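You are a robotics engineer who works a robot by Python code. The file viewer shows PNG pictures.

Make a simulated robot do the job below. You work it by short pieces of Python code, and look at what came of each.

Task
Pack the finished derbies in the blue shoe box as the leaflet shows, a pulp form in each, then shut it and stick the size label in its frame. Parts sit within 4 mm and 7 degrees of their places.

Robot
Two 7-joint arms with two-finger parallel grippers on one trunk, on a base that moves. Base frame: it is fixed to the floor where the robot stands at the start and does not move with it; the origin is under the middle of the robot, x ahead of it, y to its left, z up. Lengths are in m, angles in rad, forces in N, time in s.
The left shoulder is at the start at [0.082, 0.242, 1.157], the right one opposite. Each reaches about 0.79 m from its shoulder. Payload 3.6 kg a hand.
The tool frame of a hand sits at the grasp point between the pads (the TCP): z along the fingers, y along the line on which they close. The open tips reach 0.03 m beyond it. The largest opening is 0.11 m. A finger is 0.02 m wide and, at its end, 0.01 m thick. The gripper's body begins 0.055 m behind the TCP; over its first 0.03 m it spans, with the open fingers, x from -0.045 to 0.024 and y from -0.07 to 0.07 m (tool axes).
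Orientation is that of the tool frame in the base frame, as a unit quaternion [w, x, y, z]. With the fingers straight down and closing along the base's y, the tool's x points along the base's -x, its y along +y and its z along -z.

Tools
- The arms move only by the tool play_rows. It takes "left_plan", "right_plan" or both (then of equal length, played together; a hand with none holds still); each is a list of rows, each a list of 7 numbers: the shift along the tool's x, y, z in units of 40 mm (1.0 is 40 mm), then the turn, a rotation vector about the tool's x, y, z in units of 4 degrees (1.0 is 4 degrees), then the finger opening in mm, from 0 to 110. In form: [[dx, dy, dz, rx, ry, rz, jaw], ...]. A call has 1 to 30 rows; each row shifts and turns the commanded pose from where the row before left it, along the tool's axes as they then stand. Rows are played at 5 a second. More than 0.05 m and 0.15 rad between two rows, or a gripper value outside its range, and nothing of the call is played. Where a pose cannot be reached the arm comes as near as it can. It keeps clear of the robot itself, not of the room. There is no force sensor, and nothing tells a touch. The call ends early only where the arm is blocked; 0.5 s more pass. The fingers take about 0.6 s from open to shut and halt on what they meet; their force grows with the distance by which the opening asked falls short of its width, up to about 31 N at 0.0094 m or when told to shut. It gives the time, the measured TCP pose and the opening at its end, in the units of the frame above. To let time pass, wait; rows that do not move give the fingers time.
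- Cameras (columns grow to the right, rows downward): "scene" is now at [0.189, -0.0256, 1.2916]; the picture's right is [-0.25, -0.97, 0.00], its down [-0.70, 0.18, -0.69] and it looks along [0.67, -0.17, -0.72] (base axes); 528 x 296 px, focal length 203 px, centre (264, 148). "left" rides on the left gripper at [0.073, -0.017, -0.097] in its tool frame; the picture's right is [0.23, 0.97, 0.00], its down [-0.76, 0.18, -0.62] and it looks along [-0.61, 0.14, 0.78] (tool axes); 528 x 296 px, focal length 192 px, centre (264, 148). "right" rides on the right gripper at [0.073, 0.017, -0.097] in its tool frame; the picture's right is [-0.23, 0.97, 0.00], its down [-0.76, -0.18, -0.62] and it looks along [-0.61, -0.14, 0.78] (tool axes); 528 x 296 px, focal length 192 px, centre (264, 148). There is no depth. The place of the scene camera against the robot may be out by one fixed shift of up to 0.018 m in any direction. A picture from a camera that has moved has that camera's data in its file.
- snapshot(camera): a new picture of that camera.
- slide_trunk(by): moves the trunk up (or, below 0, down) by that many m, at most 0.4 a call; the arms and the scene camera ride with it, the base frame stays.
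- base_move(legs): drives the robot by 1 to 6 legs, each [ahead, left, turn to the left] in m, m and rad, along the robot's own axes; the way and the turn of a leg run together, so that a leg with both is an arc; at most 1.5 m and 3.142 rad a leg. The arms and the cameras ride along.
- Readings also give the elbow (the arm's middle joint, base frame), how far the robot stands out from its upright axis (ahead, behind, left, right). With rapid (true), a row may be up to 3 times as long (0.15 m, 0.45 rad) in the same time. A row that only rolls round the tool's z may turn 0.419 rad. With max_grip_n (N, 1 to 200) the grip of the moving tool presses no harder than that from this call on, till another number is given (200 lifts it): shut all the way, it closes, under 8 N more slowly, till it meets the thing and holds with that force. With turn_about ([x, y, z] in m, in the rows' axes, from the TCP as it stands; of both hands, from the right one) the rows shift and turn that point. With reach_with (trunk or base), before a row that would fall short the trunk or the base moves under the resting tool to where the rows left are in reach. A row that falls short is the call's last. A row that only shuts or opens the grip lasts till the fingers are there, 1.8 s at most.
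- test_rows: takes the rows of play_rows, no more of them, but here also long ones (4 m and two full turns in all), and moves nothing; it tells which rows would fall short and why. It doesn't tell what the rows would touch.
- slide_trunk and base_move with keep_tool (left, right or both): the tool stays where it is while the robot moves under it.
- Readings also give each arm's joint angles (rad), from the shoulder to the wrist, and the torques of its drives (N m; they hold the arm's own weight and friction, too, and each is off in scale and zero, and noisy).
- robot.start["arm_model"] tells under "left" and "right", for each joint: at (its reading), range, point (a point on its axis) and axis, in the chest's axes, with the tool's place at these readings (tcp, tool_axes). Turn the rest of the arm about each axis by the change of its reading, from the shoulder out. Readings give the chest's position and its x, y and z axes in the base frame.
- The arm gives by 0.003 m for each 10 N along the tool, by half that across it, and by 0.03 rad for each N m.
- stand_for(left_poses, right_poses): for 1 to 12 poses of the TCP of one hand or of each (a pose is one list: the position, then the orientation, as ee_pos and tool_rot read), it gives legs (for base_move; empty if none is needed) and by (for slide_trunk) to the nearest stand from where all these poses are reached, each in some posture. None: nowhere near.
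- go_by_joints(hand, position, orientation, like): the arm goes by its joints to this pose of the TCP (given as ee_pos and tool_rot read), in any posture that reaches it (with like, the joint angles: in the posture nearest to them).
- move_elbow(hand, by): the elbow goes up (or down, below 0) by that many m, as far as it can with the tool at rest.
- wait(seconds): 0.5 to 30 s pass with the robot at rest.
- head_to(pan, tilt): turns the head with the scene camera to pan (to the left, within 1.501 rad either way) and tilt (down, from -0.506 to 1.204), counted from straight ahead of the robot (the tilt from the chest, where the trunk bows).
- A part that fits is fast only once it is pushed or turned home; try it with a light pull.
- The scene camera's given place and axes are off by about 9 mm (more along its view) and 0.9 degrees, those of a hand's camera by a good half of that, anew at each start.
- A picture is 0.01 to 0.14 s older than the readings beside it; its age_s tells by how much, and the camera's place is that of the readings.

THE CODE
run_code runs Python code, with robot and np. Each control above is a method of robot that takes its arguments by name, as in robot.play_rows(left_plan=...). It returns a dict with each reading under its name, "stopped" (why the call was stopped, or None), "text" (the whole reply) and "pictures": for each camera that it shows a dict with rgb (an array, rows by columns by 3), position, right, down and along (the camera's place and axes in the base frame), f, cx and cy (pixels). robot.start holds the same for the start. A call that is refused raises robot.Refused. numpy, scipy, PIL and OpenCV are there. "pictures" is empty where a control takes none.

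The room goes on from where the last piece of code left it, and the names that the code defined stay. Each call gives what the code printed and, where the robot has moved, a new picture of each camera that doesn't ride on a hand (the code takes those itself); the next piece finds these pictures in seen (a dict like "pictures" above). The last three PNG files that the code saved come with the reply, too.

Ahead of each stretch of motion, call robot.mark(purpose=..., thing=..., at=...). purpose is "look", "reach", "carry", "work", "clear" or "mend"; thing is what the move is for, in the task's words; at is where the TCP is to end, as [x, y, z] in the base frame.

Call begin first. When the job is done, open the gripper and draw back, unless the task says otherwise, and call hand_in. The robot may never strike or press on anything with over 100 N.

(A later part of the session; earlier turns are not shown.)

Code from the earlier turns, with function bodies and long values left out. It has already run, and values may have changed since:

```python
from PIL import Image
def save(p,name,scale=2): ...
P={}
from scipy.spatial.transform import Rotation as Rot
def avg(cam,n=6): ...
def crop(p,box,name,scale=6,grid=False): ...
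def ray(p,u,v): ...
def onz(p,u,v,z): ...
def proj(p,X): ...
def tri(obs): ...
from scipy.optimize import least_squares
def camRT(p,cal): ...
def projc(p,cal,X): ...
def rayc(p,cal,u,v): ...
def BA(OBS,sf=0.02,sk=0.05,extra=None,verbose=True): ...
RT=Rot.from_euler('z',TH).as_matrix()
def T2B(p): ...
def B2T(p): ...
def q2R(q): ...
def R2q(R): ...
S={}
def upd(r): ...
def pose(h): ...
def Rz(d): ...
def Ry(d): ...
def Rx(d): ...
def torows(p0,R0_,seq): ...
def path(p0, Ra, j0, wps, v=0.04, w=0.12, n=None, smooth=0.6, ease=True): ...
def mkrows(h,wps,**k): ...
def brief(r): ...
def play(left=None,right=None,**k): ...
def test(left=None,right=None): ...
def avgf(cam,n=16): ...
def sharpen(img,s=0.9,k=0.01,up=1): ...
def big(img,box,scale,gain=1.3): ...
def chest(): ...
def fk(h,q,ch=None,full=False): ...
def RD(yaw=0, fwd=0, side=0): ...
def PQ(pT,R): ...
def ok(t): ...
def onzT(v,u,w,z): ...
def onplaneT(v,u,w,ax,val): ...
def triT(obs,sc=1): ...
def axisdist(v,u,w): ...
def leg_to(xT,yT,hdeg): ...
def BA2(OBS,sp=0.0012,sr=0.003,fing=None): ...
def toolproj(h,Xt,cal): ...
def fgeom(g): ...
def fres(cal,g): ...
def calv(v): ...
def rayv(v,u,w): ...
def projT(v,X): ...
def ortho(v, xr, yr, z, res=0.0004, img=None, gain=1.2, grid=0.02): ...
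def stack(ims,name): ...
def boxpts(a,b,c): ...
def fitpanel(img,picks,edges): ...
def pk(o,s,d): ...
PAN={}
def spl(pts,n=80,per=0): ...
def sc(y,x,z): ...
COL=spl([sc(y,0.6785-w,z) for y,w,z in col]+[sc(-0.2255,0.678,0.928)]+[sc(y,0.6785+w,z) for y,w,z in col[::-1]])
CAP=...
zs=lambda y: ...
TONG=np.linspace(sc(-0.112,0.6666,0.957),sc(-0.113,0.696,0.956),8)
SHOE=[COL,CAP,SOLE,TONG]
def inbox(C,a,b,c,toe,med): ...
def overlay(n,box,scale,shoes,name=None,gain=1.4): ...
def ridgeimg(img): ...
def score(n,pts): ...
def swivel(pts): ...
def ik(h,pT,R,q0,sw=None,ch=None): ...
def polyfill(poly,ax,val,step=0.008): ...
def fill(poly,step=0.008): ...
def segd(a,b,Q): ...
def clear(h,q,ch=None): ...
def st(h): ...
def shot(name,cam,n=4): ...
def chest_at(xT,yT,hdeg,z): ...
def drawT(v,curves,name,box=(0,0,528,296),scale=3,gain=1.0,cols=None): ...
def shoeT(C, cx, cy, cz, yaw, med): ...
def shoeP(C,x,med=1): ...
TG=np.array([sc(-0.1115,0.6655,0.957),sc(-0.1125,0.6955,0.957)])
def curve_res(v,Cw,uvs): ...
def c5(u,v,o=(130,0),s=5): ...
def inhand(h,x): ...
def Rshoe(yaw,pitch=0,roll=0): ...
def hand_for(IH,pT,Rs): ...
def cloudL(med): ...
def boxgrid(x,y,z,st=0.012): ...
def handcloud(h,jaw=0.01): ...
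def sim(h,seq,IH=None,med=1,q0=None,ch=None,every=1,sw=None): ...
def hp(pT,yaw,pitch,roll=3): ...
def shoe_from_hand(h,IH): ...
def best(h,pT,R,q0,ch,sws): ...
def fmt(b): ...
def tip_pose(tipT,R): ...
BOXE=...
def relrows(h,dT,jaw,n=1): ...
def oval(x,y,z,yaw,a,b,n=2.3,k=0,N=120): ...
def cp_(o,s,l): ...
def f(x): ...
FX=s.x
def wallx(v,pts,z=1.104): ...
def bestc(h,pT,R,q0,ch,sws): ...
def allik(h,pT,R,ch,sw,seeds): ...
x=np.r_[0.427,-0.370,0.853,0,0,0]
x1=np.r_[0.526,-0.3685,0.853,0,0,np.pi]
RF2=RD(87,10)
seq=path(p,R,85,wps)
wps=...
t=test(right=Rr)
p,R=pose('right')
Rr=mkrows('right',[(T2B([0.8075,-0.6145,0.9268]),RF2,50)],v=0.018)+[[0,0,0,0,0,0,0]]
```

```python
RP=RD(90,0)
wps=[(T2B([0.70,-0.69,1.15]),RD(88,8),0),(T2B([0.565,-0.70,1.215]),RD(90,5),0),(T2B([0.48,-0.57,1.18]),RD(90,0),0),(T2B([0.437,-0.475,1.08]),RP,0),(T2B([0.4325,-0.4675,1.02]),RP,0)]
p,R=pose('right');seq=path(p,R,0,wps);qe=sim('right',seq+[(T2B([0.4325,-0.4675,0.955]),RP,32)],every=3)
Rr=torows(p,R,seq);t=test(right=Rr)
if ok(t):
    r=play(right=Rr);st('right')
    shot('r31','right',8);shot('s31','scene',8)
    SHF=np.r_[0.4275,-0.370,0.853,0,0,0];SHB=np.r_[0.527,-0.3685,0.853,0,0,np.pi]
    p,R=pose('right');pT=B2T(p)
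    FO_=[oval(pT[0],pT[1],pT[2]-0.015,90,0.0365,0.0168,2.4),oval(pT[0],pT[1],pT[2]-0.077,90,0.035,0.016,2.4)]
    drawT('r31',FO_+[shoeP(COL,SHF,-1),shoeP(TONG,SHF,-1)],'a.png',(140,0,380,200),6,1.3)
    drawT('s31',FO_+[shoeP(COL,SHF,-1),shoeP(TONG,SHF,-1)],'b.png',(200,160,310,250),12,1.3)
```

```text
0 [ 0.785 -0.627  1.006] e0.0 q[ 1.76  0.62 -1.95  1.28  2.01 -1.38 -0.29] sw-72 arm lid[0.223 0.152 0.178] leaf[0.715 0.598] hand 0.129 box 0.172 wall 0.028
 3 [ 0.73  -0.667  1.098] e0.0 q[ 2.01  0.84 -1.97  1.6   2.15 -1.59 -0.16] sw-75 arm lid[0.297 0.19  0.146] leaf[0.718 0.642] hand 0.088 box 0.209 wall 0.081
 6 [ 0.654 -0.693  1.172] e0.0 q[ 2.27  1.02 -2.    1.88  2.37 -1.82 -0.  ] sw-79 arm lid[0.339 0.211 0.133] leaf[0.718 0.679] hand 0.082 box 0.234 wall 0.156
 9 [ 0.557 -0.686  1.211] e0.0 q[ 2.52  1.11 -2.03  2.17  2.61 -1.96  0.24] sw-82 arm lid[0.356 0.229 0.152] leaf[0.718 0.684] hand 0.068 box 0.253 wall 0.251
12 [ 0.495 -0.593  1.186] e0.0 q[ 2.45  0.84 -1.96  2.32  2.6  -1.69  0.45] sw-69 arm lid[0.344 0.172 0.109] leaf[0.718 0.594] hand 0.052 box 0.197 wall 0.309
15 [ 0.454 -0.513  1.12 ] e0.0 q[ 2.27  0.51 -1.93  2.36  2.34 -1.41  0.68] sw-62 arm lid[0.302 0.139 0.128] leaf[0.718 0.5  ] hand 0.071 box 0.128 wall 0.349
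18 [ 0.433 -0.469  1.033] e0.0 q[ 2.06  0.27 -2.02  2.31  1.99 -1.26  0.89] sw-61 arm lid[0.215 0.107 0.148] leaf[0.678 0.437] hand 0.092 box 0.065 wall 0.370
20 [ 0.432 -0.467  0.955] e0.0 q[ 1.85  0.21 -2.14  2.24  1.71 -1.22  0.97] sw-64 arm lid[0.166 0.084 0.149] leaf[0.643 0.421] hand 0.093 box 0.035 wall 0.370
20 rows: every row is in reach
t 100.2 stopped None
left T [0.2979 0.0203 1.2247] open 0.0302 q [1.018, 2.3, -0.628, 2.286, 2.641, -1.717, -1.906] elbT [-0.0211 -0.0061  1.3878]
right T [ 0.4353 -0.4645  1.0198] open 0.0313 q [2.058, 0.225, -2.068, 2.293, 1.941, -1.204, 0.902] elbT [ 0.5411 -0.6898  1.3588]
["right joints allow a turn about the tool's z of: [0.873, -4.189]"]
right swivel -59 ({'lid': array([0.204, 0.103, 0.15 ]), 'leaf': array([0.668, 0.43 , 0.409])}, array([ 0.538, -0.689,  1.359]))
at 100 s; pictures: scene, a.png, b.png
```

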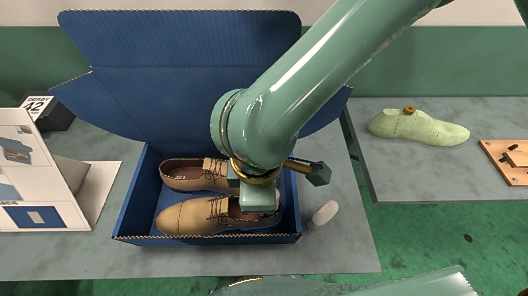

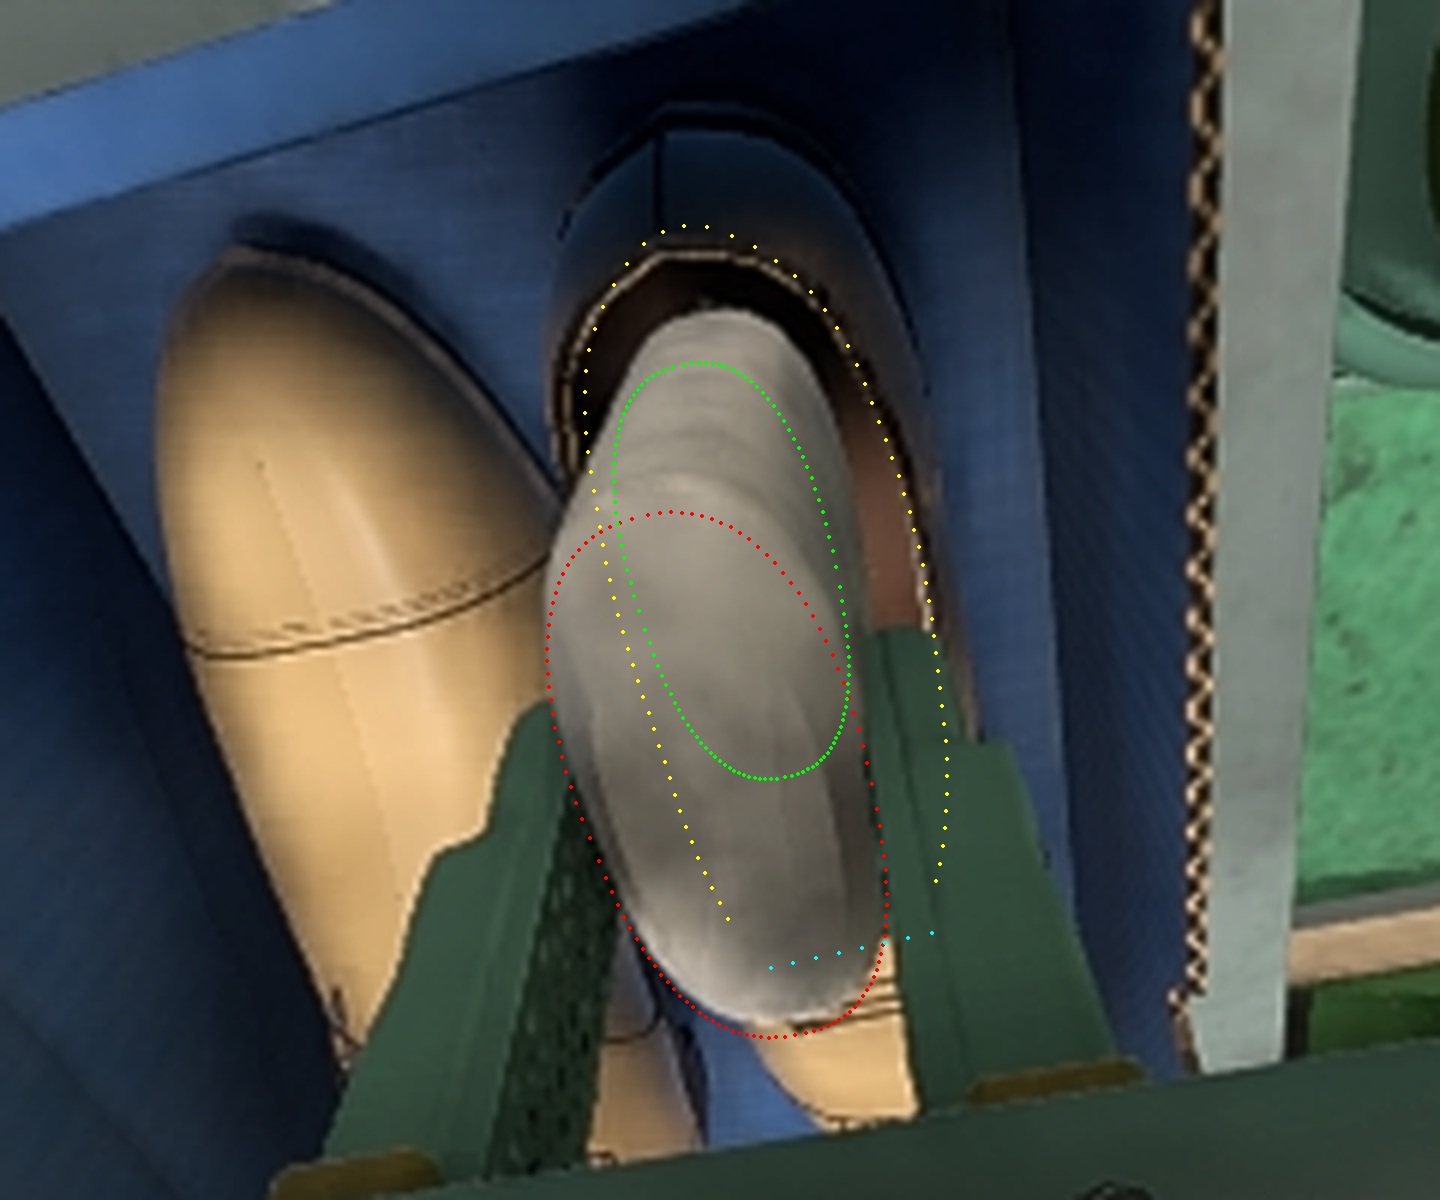

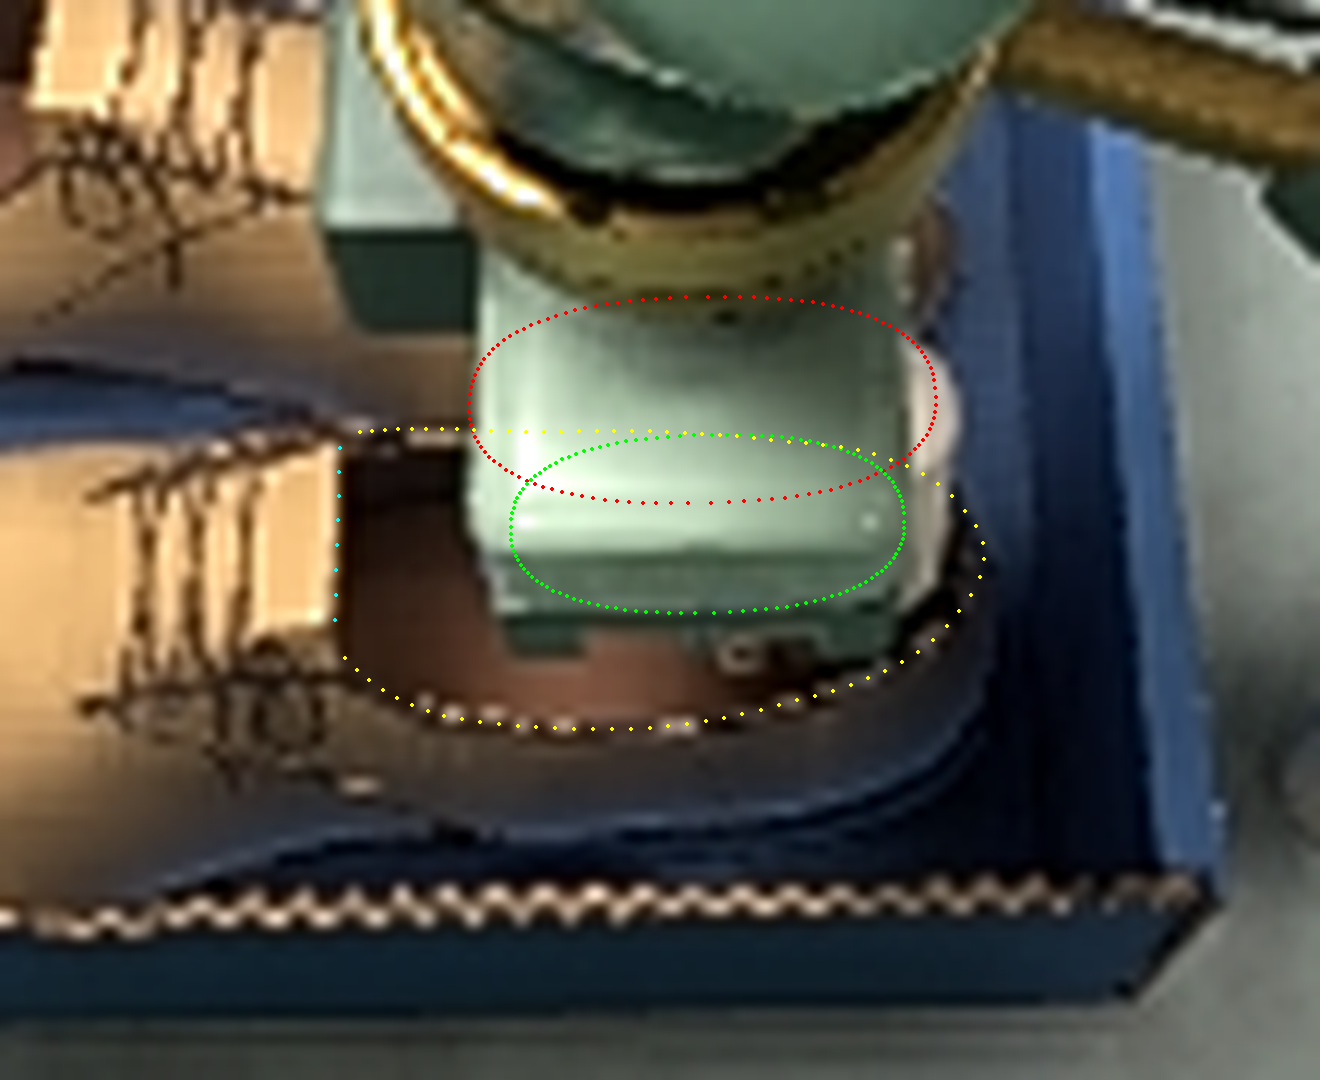

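```python
def formcurves(x,H=0.062):
    Rm=Rot.from_rotvec(x[3:6]).as_matrix()
    return [oval(0,0,H/2,90,0.0365,0.0166,2.4)@Rm.T+x[:3],oval(0,0,-H/2,90,0.035,0.0158,2.4)@Rm.T+x[:3]]
top=cp_((140,-200),4,[(455,1115),(400,1135),(368,1185),(365,1230),(520,1150),(560,1225),(430,1420),(470,1468),(520,1483),(570,1468),(590,1425)])
bot=cp_((140,-200),4,[(490,1005),(450,1022),(530,1020),(560,1075),(578,1150)])
p,R=pose('right');pT=B2T(p)
def fitform(v,top,bot,x0,extra=None):
    def f(x):
        a,b=formcurves(x);e=[curve_res(v,a,top),curve_res(v,b,bot),[(x[2]-x0[2])/0.002],x[3:6]/0.15]
        if extra: e.append(extra(a,b))
        return np.concatenate(e)
    s=least_squares(f,x0,x_scale=[.01]*3+[.1]*3);print('form',s.x[:3],np.degrees(s.x[3:]),s.fun.round(1));return s.x
xf=fitform('r31',top,bot,np.r_[pT[0],pT[1],pT[2]-0.046,0,0,0])
col=cp_((140,0),6,[(700,255),(655,258),(610,295),(575,350),(565,420),(760,268),(820,315),(865,385),(900,470),(925,590)])
def fitcol(v,col,x0,med):
    def f(d):
        x=x0+np.r_[d[0],d[1],d[2],0,0,0];return np.r_[curve_res(v,shoeP(COL,x,med),col),d[2]/0.0015]
    s=least_squares(f,[0,0,0],x_scale=0.01);print('collar shift',s.x,s.fun.round(1));return s.x
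dc=fitcol('r31',col,SHF,-1)
a,b=formcurves(xf);print('tcp',pT,'top',a[:-1].mean(0),'bottom',b[:-1].mean(0))
drawT('r31',[a,b,shoeP(COL,SHF+np.r_[dc,0,0,0],-1)],'a.png',(140,0,380,200),6,1.3)
drawT('s31',[a,b],'b.png',(200,160,310,250),12,1.3)
# leaflet: form ends against the collar ends, step 5
M,img=PAN['5'];ux=M[0,0]*20
print('back: gap behind form, form length, gap to tongue',np.array([365-328,605-365,672-605])/ux,' front',np.array([1120-1090,1090-855,855-772])/ux)
```

```text
form [ 0.4314 -0.47    0.9771] [-1.703   4.4701 -1.7343] [ 0.7 -0.7  0.1  0.3  0.3 -0.8 -0.3  0.4  0.4  0.7  0.   0.3  0.   0.7 -0.2 -0.4  1.6 -0.2  0.5 -0.2]
collar shift [0.001  0.0015 0.0017] [ 2.   1.2 -0.4 -2.2 -2.5 -0.1 -1.  -1.5 -1.9 -0.6  1.1]
tcp [ 0.4353 -0.4645  1.0198] top [ 0.4339 -0.4691  1.008 ] bottom [ 0.429  -0.4709  0.9462]
back: gap behind form, form length, gap to tongue [0.012  0.078  0.0218]  front [0.0097 0.0764 0.027 ]
at 100 s; pictures: a.png, b.png
```

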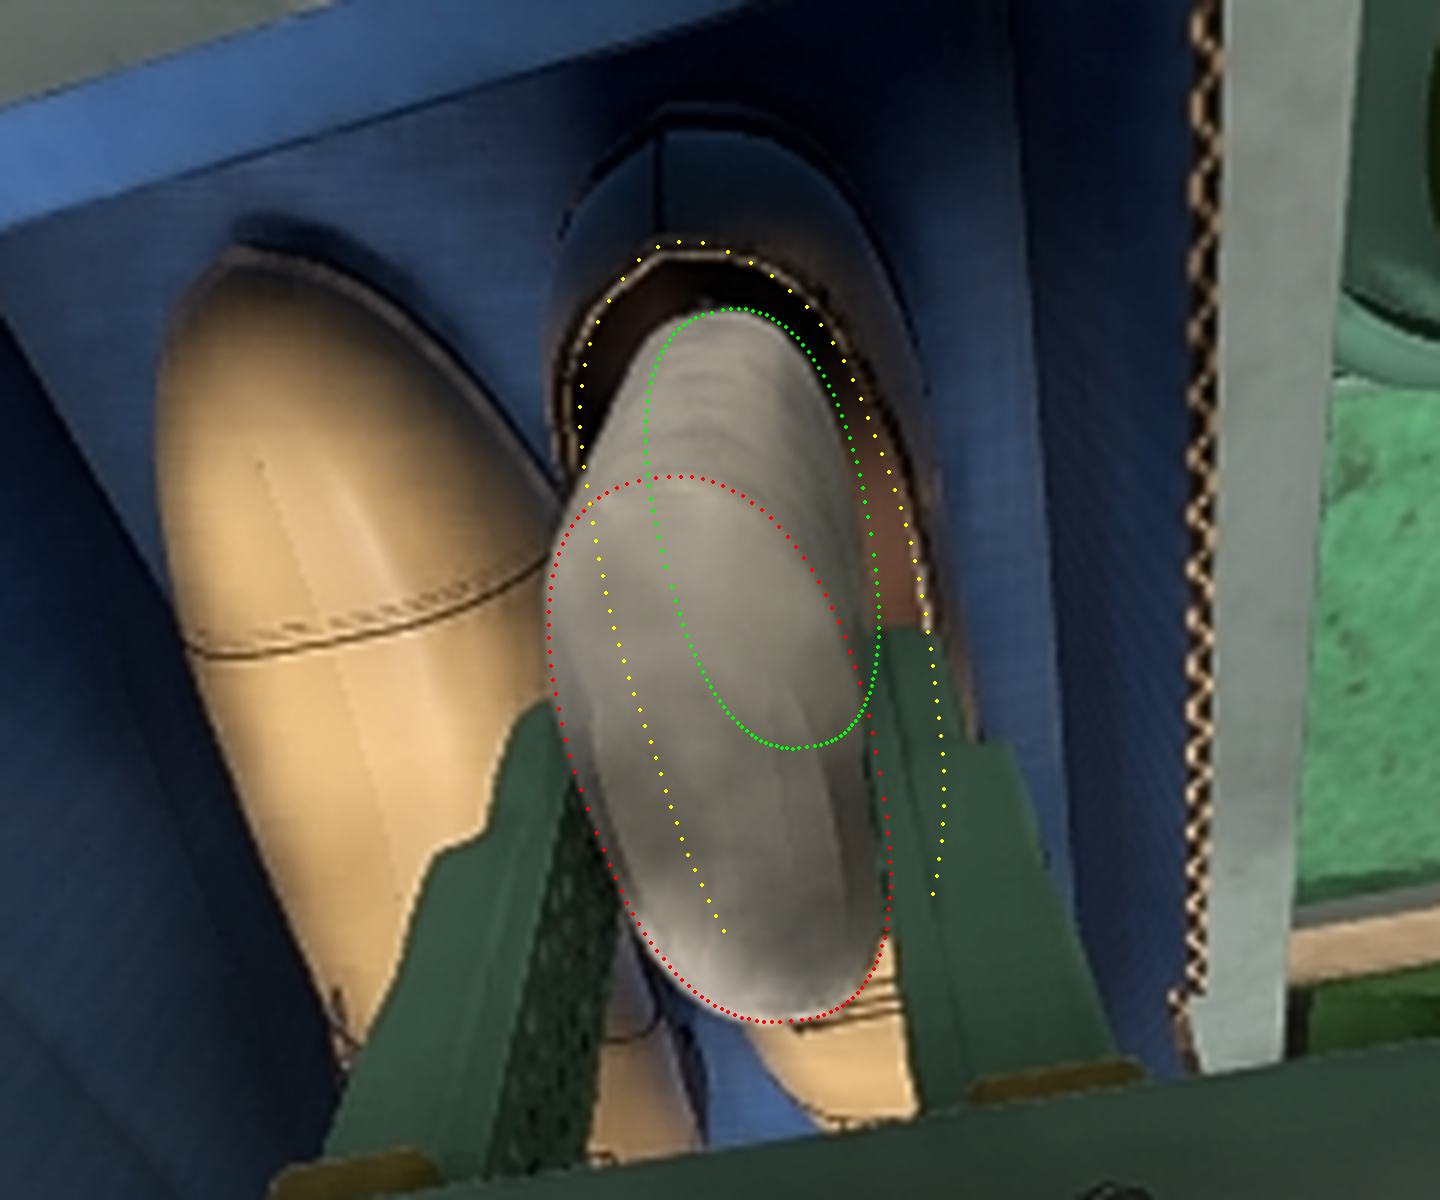

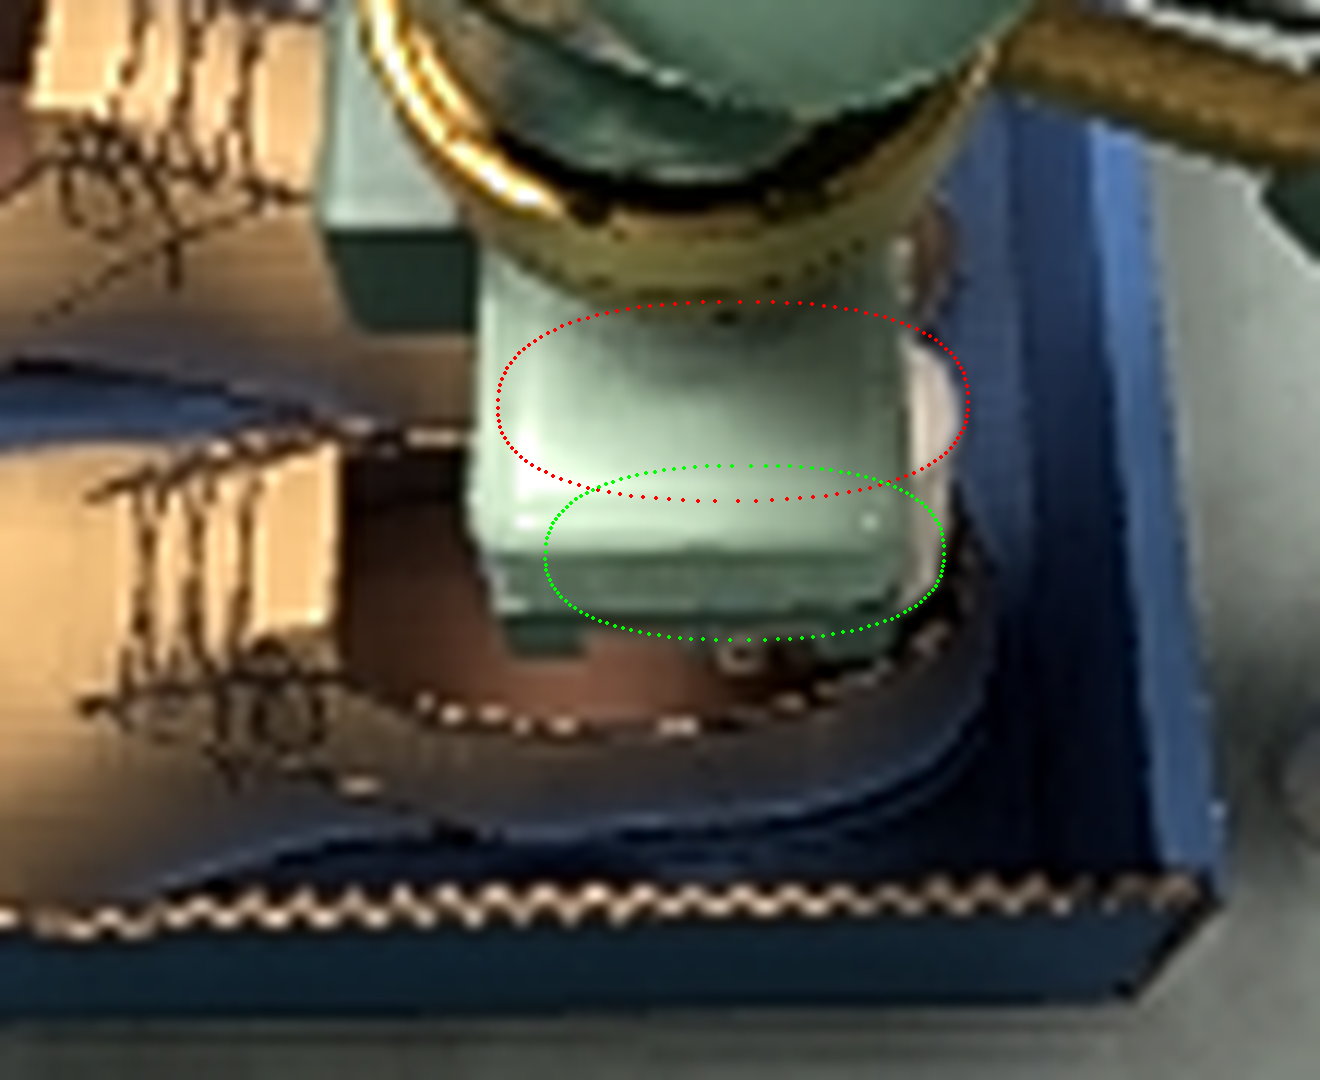

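```python
def regrip_target(h,x,xt):
    p,R=pose(h);Rd=RT@Rot.from_rotvec(xt[3:]).as_matrix()@Rot.from_rotvec(x[3:]).as_matrix().T@RT.T
    return T2B(xt[:3])+Rd@(p-T2B(x[:3])),Rd@R
pt_,Rt_=regrip_target('right',xf,np.r_[0.4335,-0.466,0.883+0.031,np.radians([-0.7,1.0,-0.5])]);print(B2T(pt_),B2T(pt_+Rt_[:,2]*0.03))
Rr=mkrows('right',[(pt_+[0,0,0.048],Rt_,0),(pt_,Rt_,0)],v=0.016)
r=play(right=Rr);st('right')
shot('r32','right',8);shot('s32','scene',8)
p,R=pose('right');pT=B2T(p)
xf2=fitform('r32',top,bot,np.r_[pT[0],pT[1],pT[2]-0.043,0,0,0])
drawT('r32',formcurves(xf2)+[shoeP(COL,SHF+np.r_[dc,0,0,0],-1)],'a.png',(120,0,400,200),5,1.3)
```

```text
[ 0.4347 -0.4612  0.957 ] [ 0.4367 -0.4606  0.927 ]
t 101.9 stopped None
left T [0.2979 0.0201 1.2246] open 0.0302 q [1.018, 2.3, -0.628, 2.286, 2.639, -1.717, -1.906] elbT [-0.0211 -0.0061  1.3878]
right T [ 0.4323 -0.463   0.9575] open 0.0313 q [1.916, 0.141, -2.182, 2.264, 1.642, -1.182, 1.047] elbT [ 0.5495 -0.6625  1.3122]
["right joints allow a turn about the tool's z of: [0.873, -4.014]"]
right swivel -60 ({'lid': array([0.157, 0.084, 0.154]), 'leaf': array([0.63 , 0.423, 0.402])}, array([ 0.549, -0.662,  1.314]))
form [ 0.4323 -0.4643  0.9175] [-0.8003  0.9413 -0.2647] [ 0.7 -0.7  0.1  0.3  0.3 -0.8 -0.3  0.4  0.4  0.7  0.   0.2  0.   0.7 -0.2 -0.4  1.5 -0.1  0.1 -0. ]
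at 102 s; pictures: scene, a.png
```

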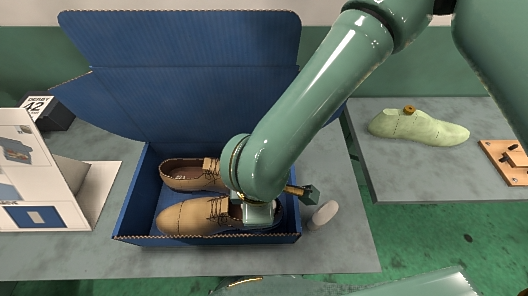

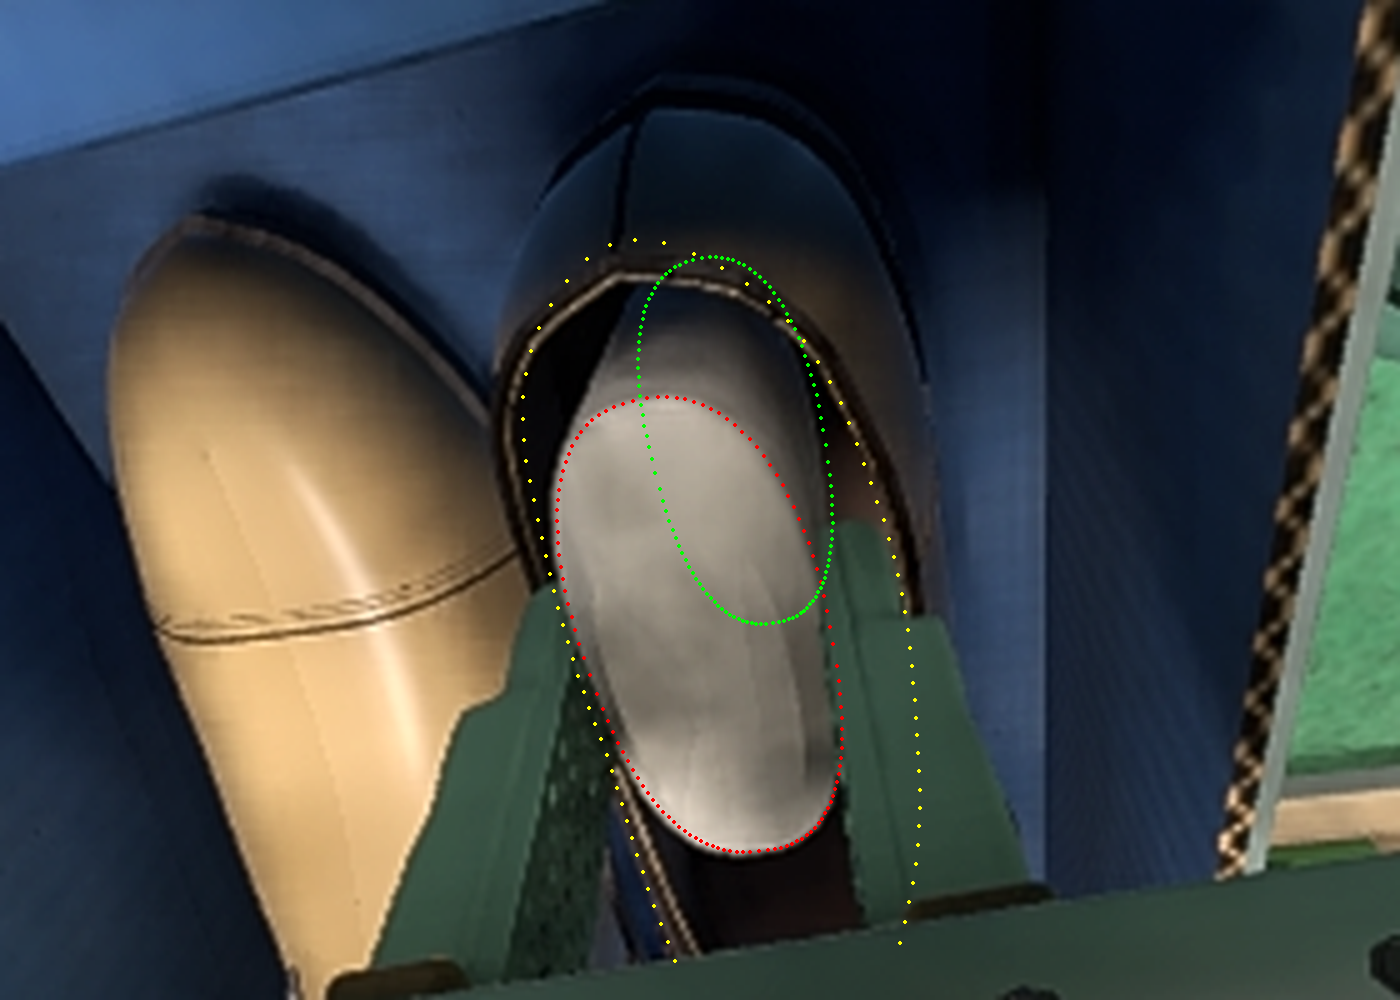

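```python
print(triT([('r31',140+658/6,254/6),('r32',120+620/5,274/5)]))
print('seam bottom',triT([('r31',140+660/6,133/6),('r32',120+645/5,108/5)]))
print('toe tip',triT([('r31',140+240/6,245/6),('r32',120+198/5,217/5)]))
for z in(0.925,0.93,0.935): print(z,onzT('r31',140+658/6,254/6,z),onzT('r32',120+620/5,274/5,z),onzT('s27',100+1262/7,130+530/7,z))
for u,v in[(505,440),(910,570),(690,950)]: print('collar side',onzT('r32',120+u/5,v/5,0.923))
print('wall top inner edge',onzT('r32',120+300/5,85/5,0.963),onzT('r31',140+400/6,110/6,0.963))
print(P['r32']['position'],B2T(P['r32']['position']),B2T(P['r31']['position']))
```

```text
(array([ 0.434 , -0.5121,  0.9395]), [(np.float64(1.1), np.float64(1.1)), (np.float64(-1.6), np.float64(-1.6))])
seam bottom (array([ 0.4352, -0.5217,  0.8851]), [(np.float64(0.4), np.float64(0.9)), (np.float64(-0.6), np.float64(-1.2))])
toe tip (array([ 0.5166, -0.5218,  0.875 ]), [(np.float64(0.8), np.float64(1.4)), (np.float64(-1.1), np.float64(-1.8))])
0.925 [ 0.4363 -0.511   0.925 ] [ 0.4364 -0.5081  0.925 ] [ 0.4349 -0.5115  0.925 ]
0.93 [ 0.4357 -0.5117  0.93  ] [ 0.4354 -0.5091  0.93  ] [ 0.4334 -0.5111  0.93  ]
0.935 [ 0.4351 -0.5124  0.935 ] [ 0.4343 -0.5102  0.935 ] [ 0.4319 -0.5106  0.935 ]
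collar side [ 0.4591 -0.4897  0.923 ]
collar side [ 0.4048 -0.459   0.923 ]
collar side [ 0.4592 -0.3737  0.923 ]
wall top inner edge [ 0.4498 -0.5346  0.963 ] [ 0.4557 -0.5365  0.963 ]
[ 0.4913 -0.4632  1.0534] [ 0.4109 -0.5358  1.0534] [ 0.4166 -0.5388  1.1153]
at 102 s; pictures: none, as the robot has not moved
```

```python
r=play(right=relrows('right',[0.0008,0.0003,-0.002],0,1)+[[0,0,0,0,0,0,0],[0,0,0,0,0,0,42]])
robot.mark(purpose='clear',thing='pulp form',at=list(T2B([0.44,-0.47,1.05])))
p,R=pose('right')
r=play(right=mkrows('right',[(p+T2B([0.0,0,0.04]),R,44),(T2B([0.44,-0.485,1.06]),RD(90,2),52)],v=0.035))
shot('r33','right',8);shot('s33','scene',8)
xt=np.r_[0.4335,-0.4664,0.876+0.031,0,0,0]
drawT('r33',formcurves(xt)[:1]+[shoeP(COL,SHF,-1)]+BOXE,'a.png',(140,0,380,200),6,1.3)
drawT('s33',formcurves(xt)[:1]+[shoeP(COL,SHF,-1)]+BOXE,'b.png',(200,160,310,250),12,1.3)
```

```text
t 102.9 stopped None
left T [0.2977 0.0201 1.2248] open 0.0302 q [1.018, 2.3, -0.628, 2.286, 2.641, -1.717, -1.906] elbT [-0.0211 -0.0061  1.3878]
right T [ 0.4349 -0.462   0.9553] open 0.0423 q [1.904, 0.148, -2.187, 2.257, 1.632, -1.176, 1.038] elbT [ 0.5517 -0.6623  1.3115]
["right joints allow a turn about the tool's z of: [0.873, -4.014]"]
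t 104.8 stopped None
left T [0.298  0.0202 1.2246] open 0.0302 q [1.018, 2.3, -0.628, 2.286, 2.641, -1.717, -1.906] elbT [-0.0211 -0.0061  1.3878]
right T [ 0.4386 -0.4854  1.0599] open 0.0524 q [2.19, 0.311, -2.035, 2.37, 2.051, -1.229, 0.852] elbT [ 0.5201 -0.7177  1.3932]
["right joints allow a turn about the tool's z of: [1.047, -4.363]"]
at 105 s; pictures: scene, a.png, b.png
```

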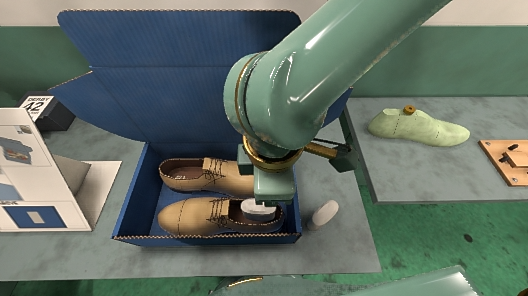

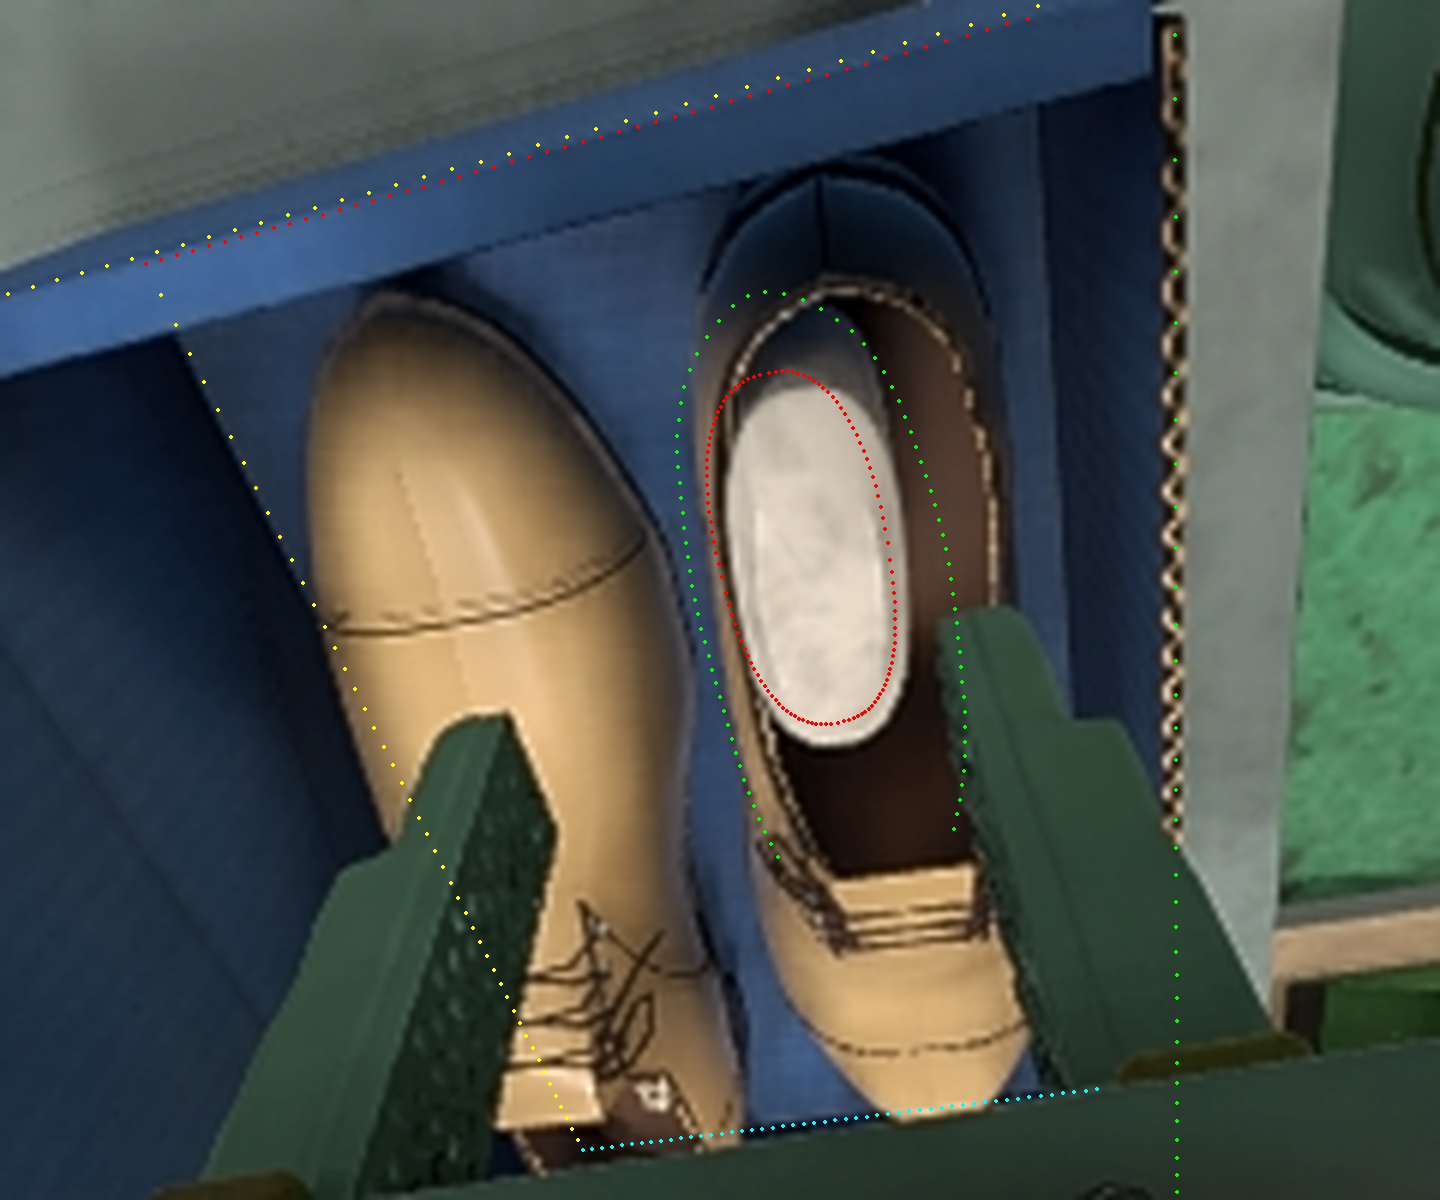

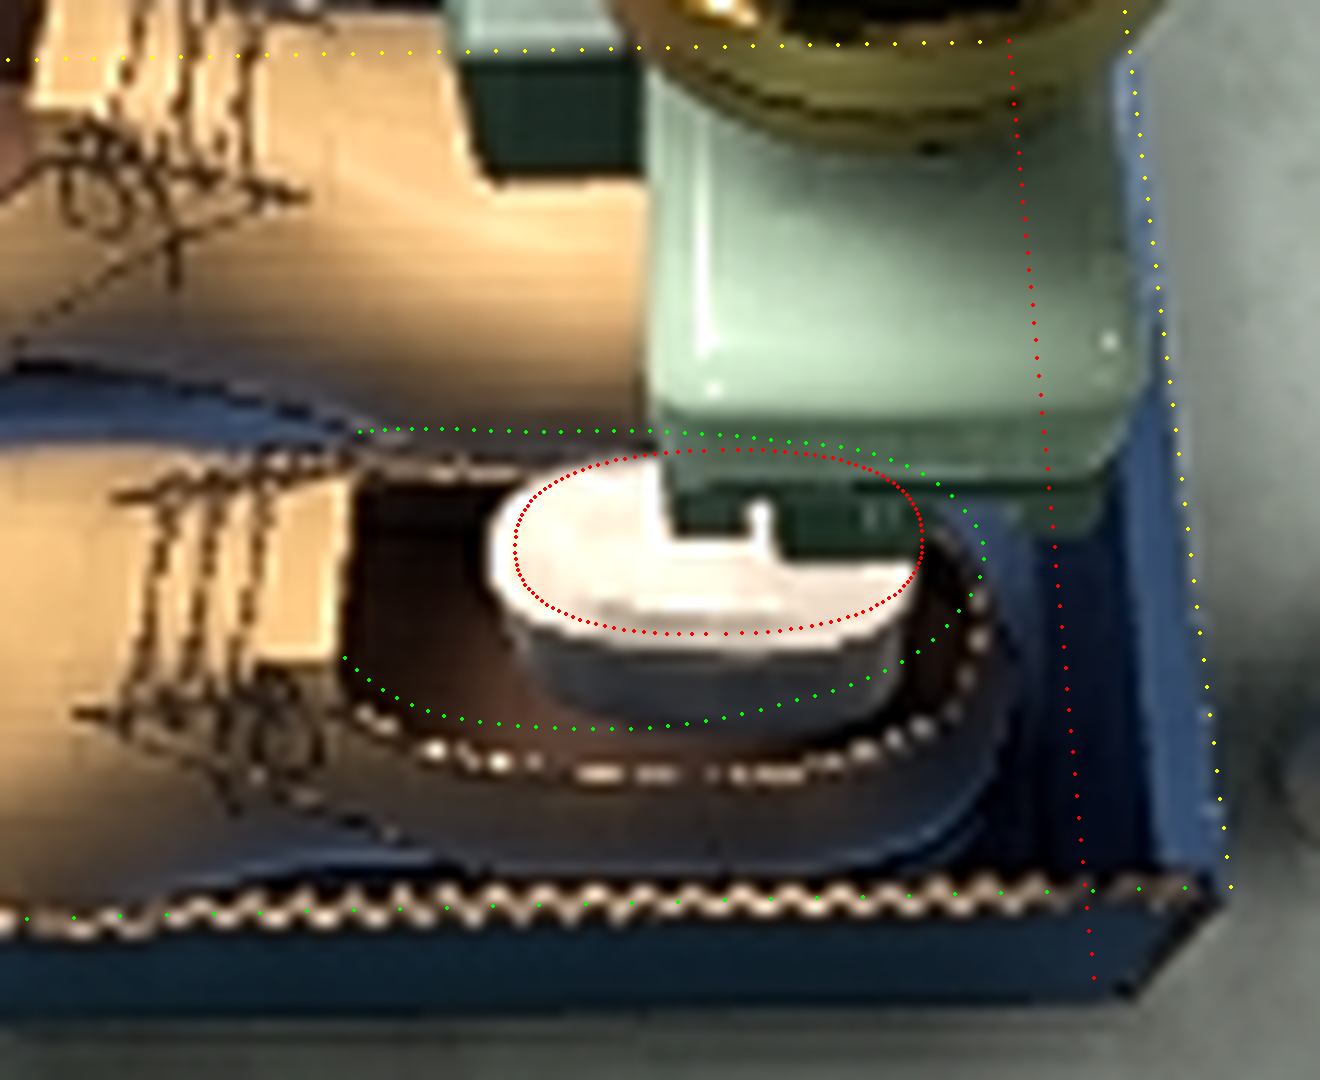

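```python
crop(P['r33'],(250,20,320,190),'a.png',8,True)
crop(P['s33'],(150,185,300,245),'b.png',10,True)
c33=cp_((140,0),6,[(825,294),(775,318),(735,375),(722,430),(765,715),(790,795),(880,297),(935,330),(968,400),(985,470),(993,540),(995,595)])
s33c=cp_((200,160),12,[(375,718),(435,750),(498,762),(600,773),(660,774),(770,773),(865,750),(922,727),(968,675),(980,630),(460,470),(400,465),(505,473)])
s33toe=[np.array(a) for a in[(158.6,221),(162,211.5),(162,228.5)]]
def f(d):
    x=np.r_[d[0],d[1],0.853,0,0,d[2]];C=COL*[1,1,1]+[0,0,d[3]];C=C+np.c_[0*C[:,0],(C[:,1]+0.005)*d[4],0*C[:,0]]
    return np.r_[curve_res('r33',shoeP(C,x,-1),c33),curve_res('s33',shoeP(C,x,-1),s33c),
      (projT('r33',shoeP(TG+[0,0,-0.003],x,-1))-cp_((140,0),6,[(835,878),(975,865)])).ravel()*0.5,(projT('s33',shoeP(TG+[0,0,-0.003],x,-1))-cp_((200,160),12,[(352,483),(335,660)])).ravel()*0.5,
      curve_res('r33',shoeP(CAP+[0.003,0,0],x,-1),cp_((140,0),6,[(850,1048),(930,1050),(1000,1036)]))]
s=least_squares(f,[0.422,-0.37,-0.06,0,0],x_scale=[.01,.01,.1,.01,.1]);print(s.x,np.degrees(s.x[2]),s.fun.round(1));D33=s.x
t33=cp_((140,0),6,[(800,380),(750,405),(728,470),(735,590),(770,700),(820,745),(875,728),(905,660),(903,540),(885,440),(850,392)])
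t33s=cp_((200,160),12,[(488,545),(510,495),(570,468),(640,457),(515,600),(600,637),(720,648),(840,635),(900,600),(918,565)])
def f(x):
    C=oval(0,0,0,90,0.0368,0.0168,2.4)@Rot.from_rotvec(x[3:]).as_matrix().T+x[:3]
    return np.r_[curve_res('r33',C,t33),curve_res('s33',C,t33s),x[3:5]/0.03]
s=least_squares(f,[0.431,-0.464,0.938,0,0,0],x_scale=[.01]*3+[.1]*3);print('form top',s.x[:3],np.degrees(s.x[3:]),s.fun.round(1))
```

```text
[ 0.4217 -0.3704 -0.0458  0.004  -0.0004] -2.6253173167385917 [ 2.4  0.2 -1.2 -1.6  0.7  1.4  0.7 -1.2 -0.9 -0.7  0.3  0.8  0.8  0.6  0.6  0.5  0.4 -0.7 -0.7 -0.9 -0.2  0.9  0.5  0.2  0.5  0.5  0.3  0.4 -0.3
 -0.3  0.2 -0.2  0.2  0.  -0.9 -1.3]
form top [ 0.4307 -0.4644  0.9417] [ 0.9087 -0.213  -4.2365] [ 0.3  0.6  0.3  0.1 -0.1  0.6  0.  -0.1 -0.3  0.7  0.5  1.   0.7  0.   0.   0.6  0.3  0.1 -0.2 -0.2  0.3  0.5 -0.1]
at 105 s; pictures: a.png, b.png
```

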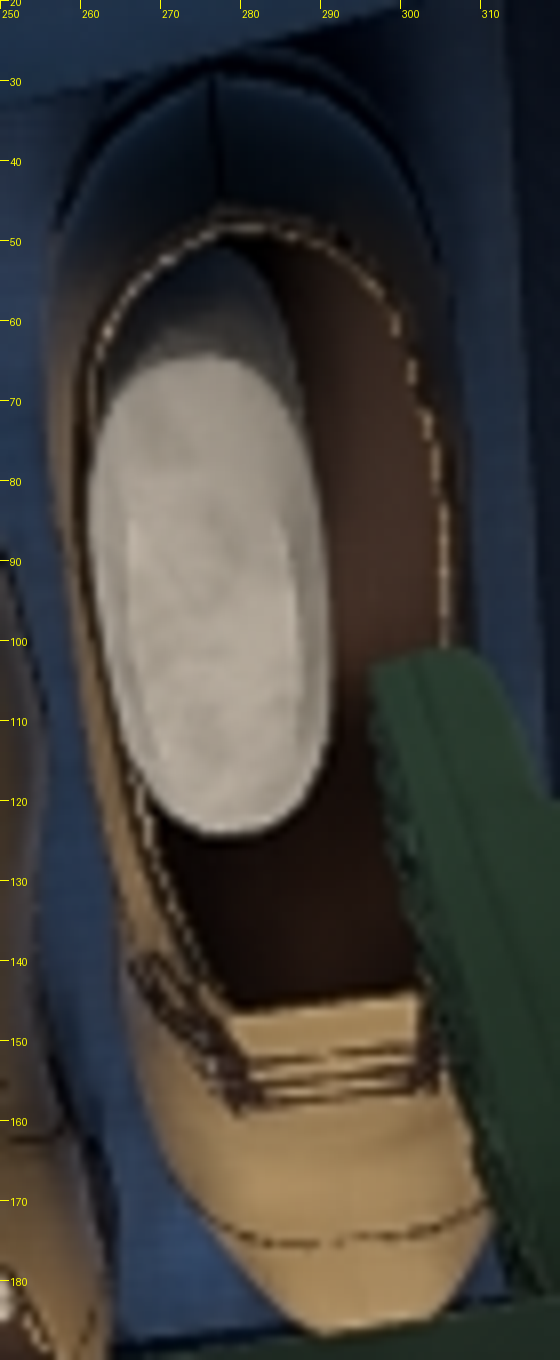

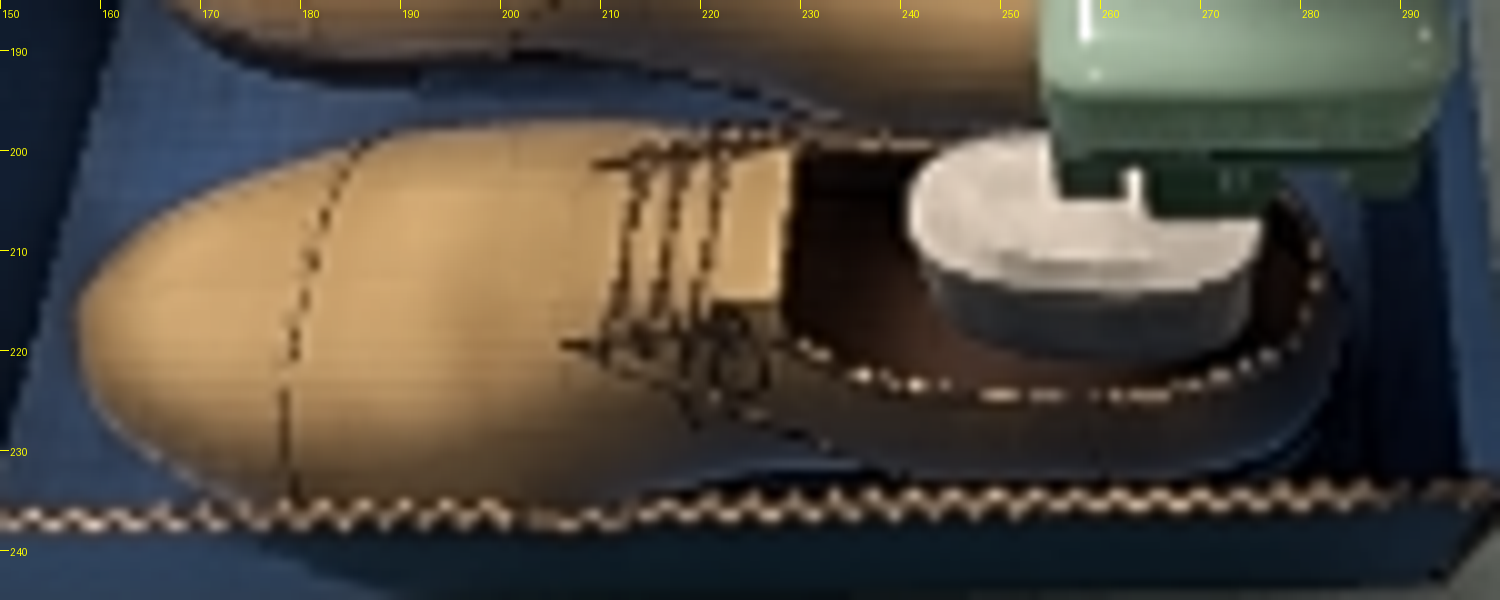

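```python
def shoemask_ortho(v,z):
    return ortho(v,(0.36,0.50),(-0.53,-0.20),z,0.00025,gain=1.3,grid=0.01)
stack([shoemask_ortho('s27',0.875),shoemask_ortho('s33',0.875)],'a.png')
print(B2T(P['s27']['position']),B2T(P['s33']['position']))
```

```text
[ 0.2885 -0.4608  1.3705] [ 0.2889 -0.4607  1.3697]
at 105 s; pictures: a.png
```

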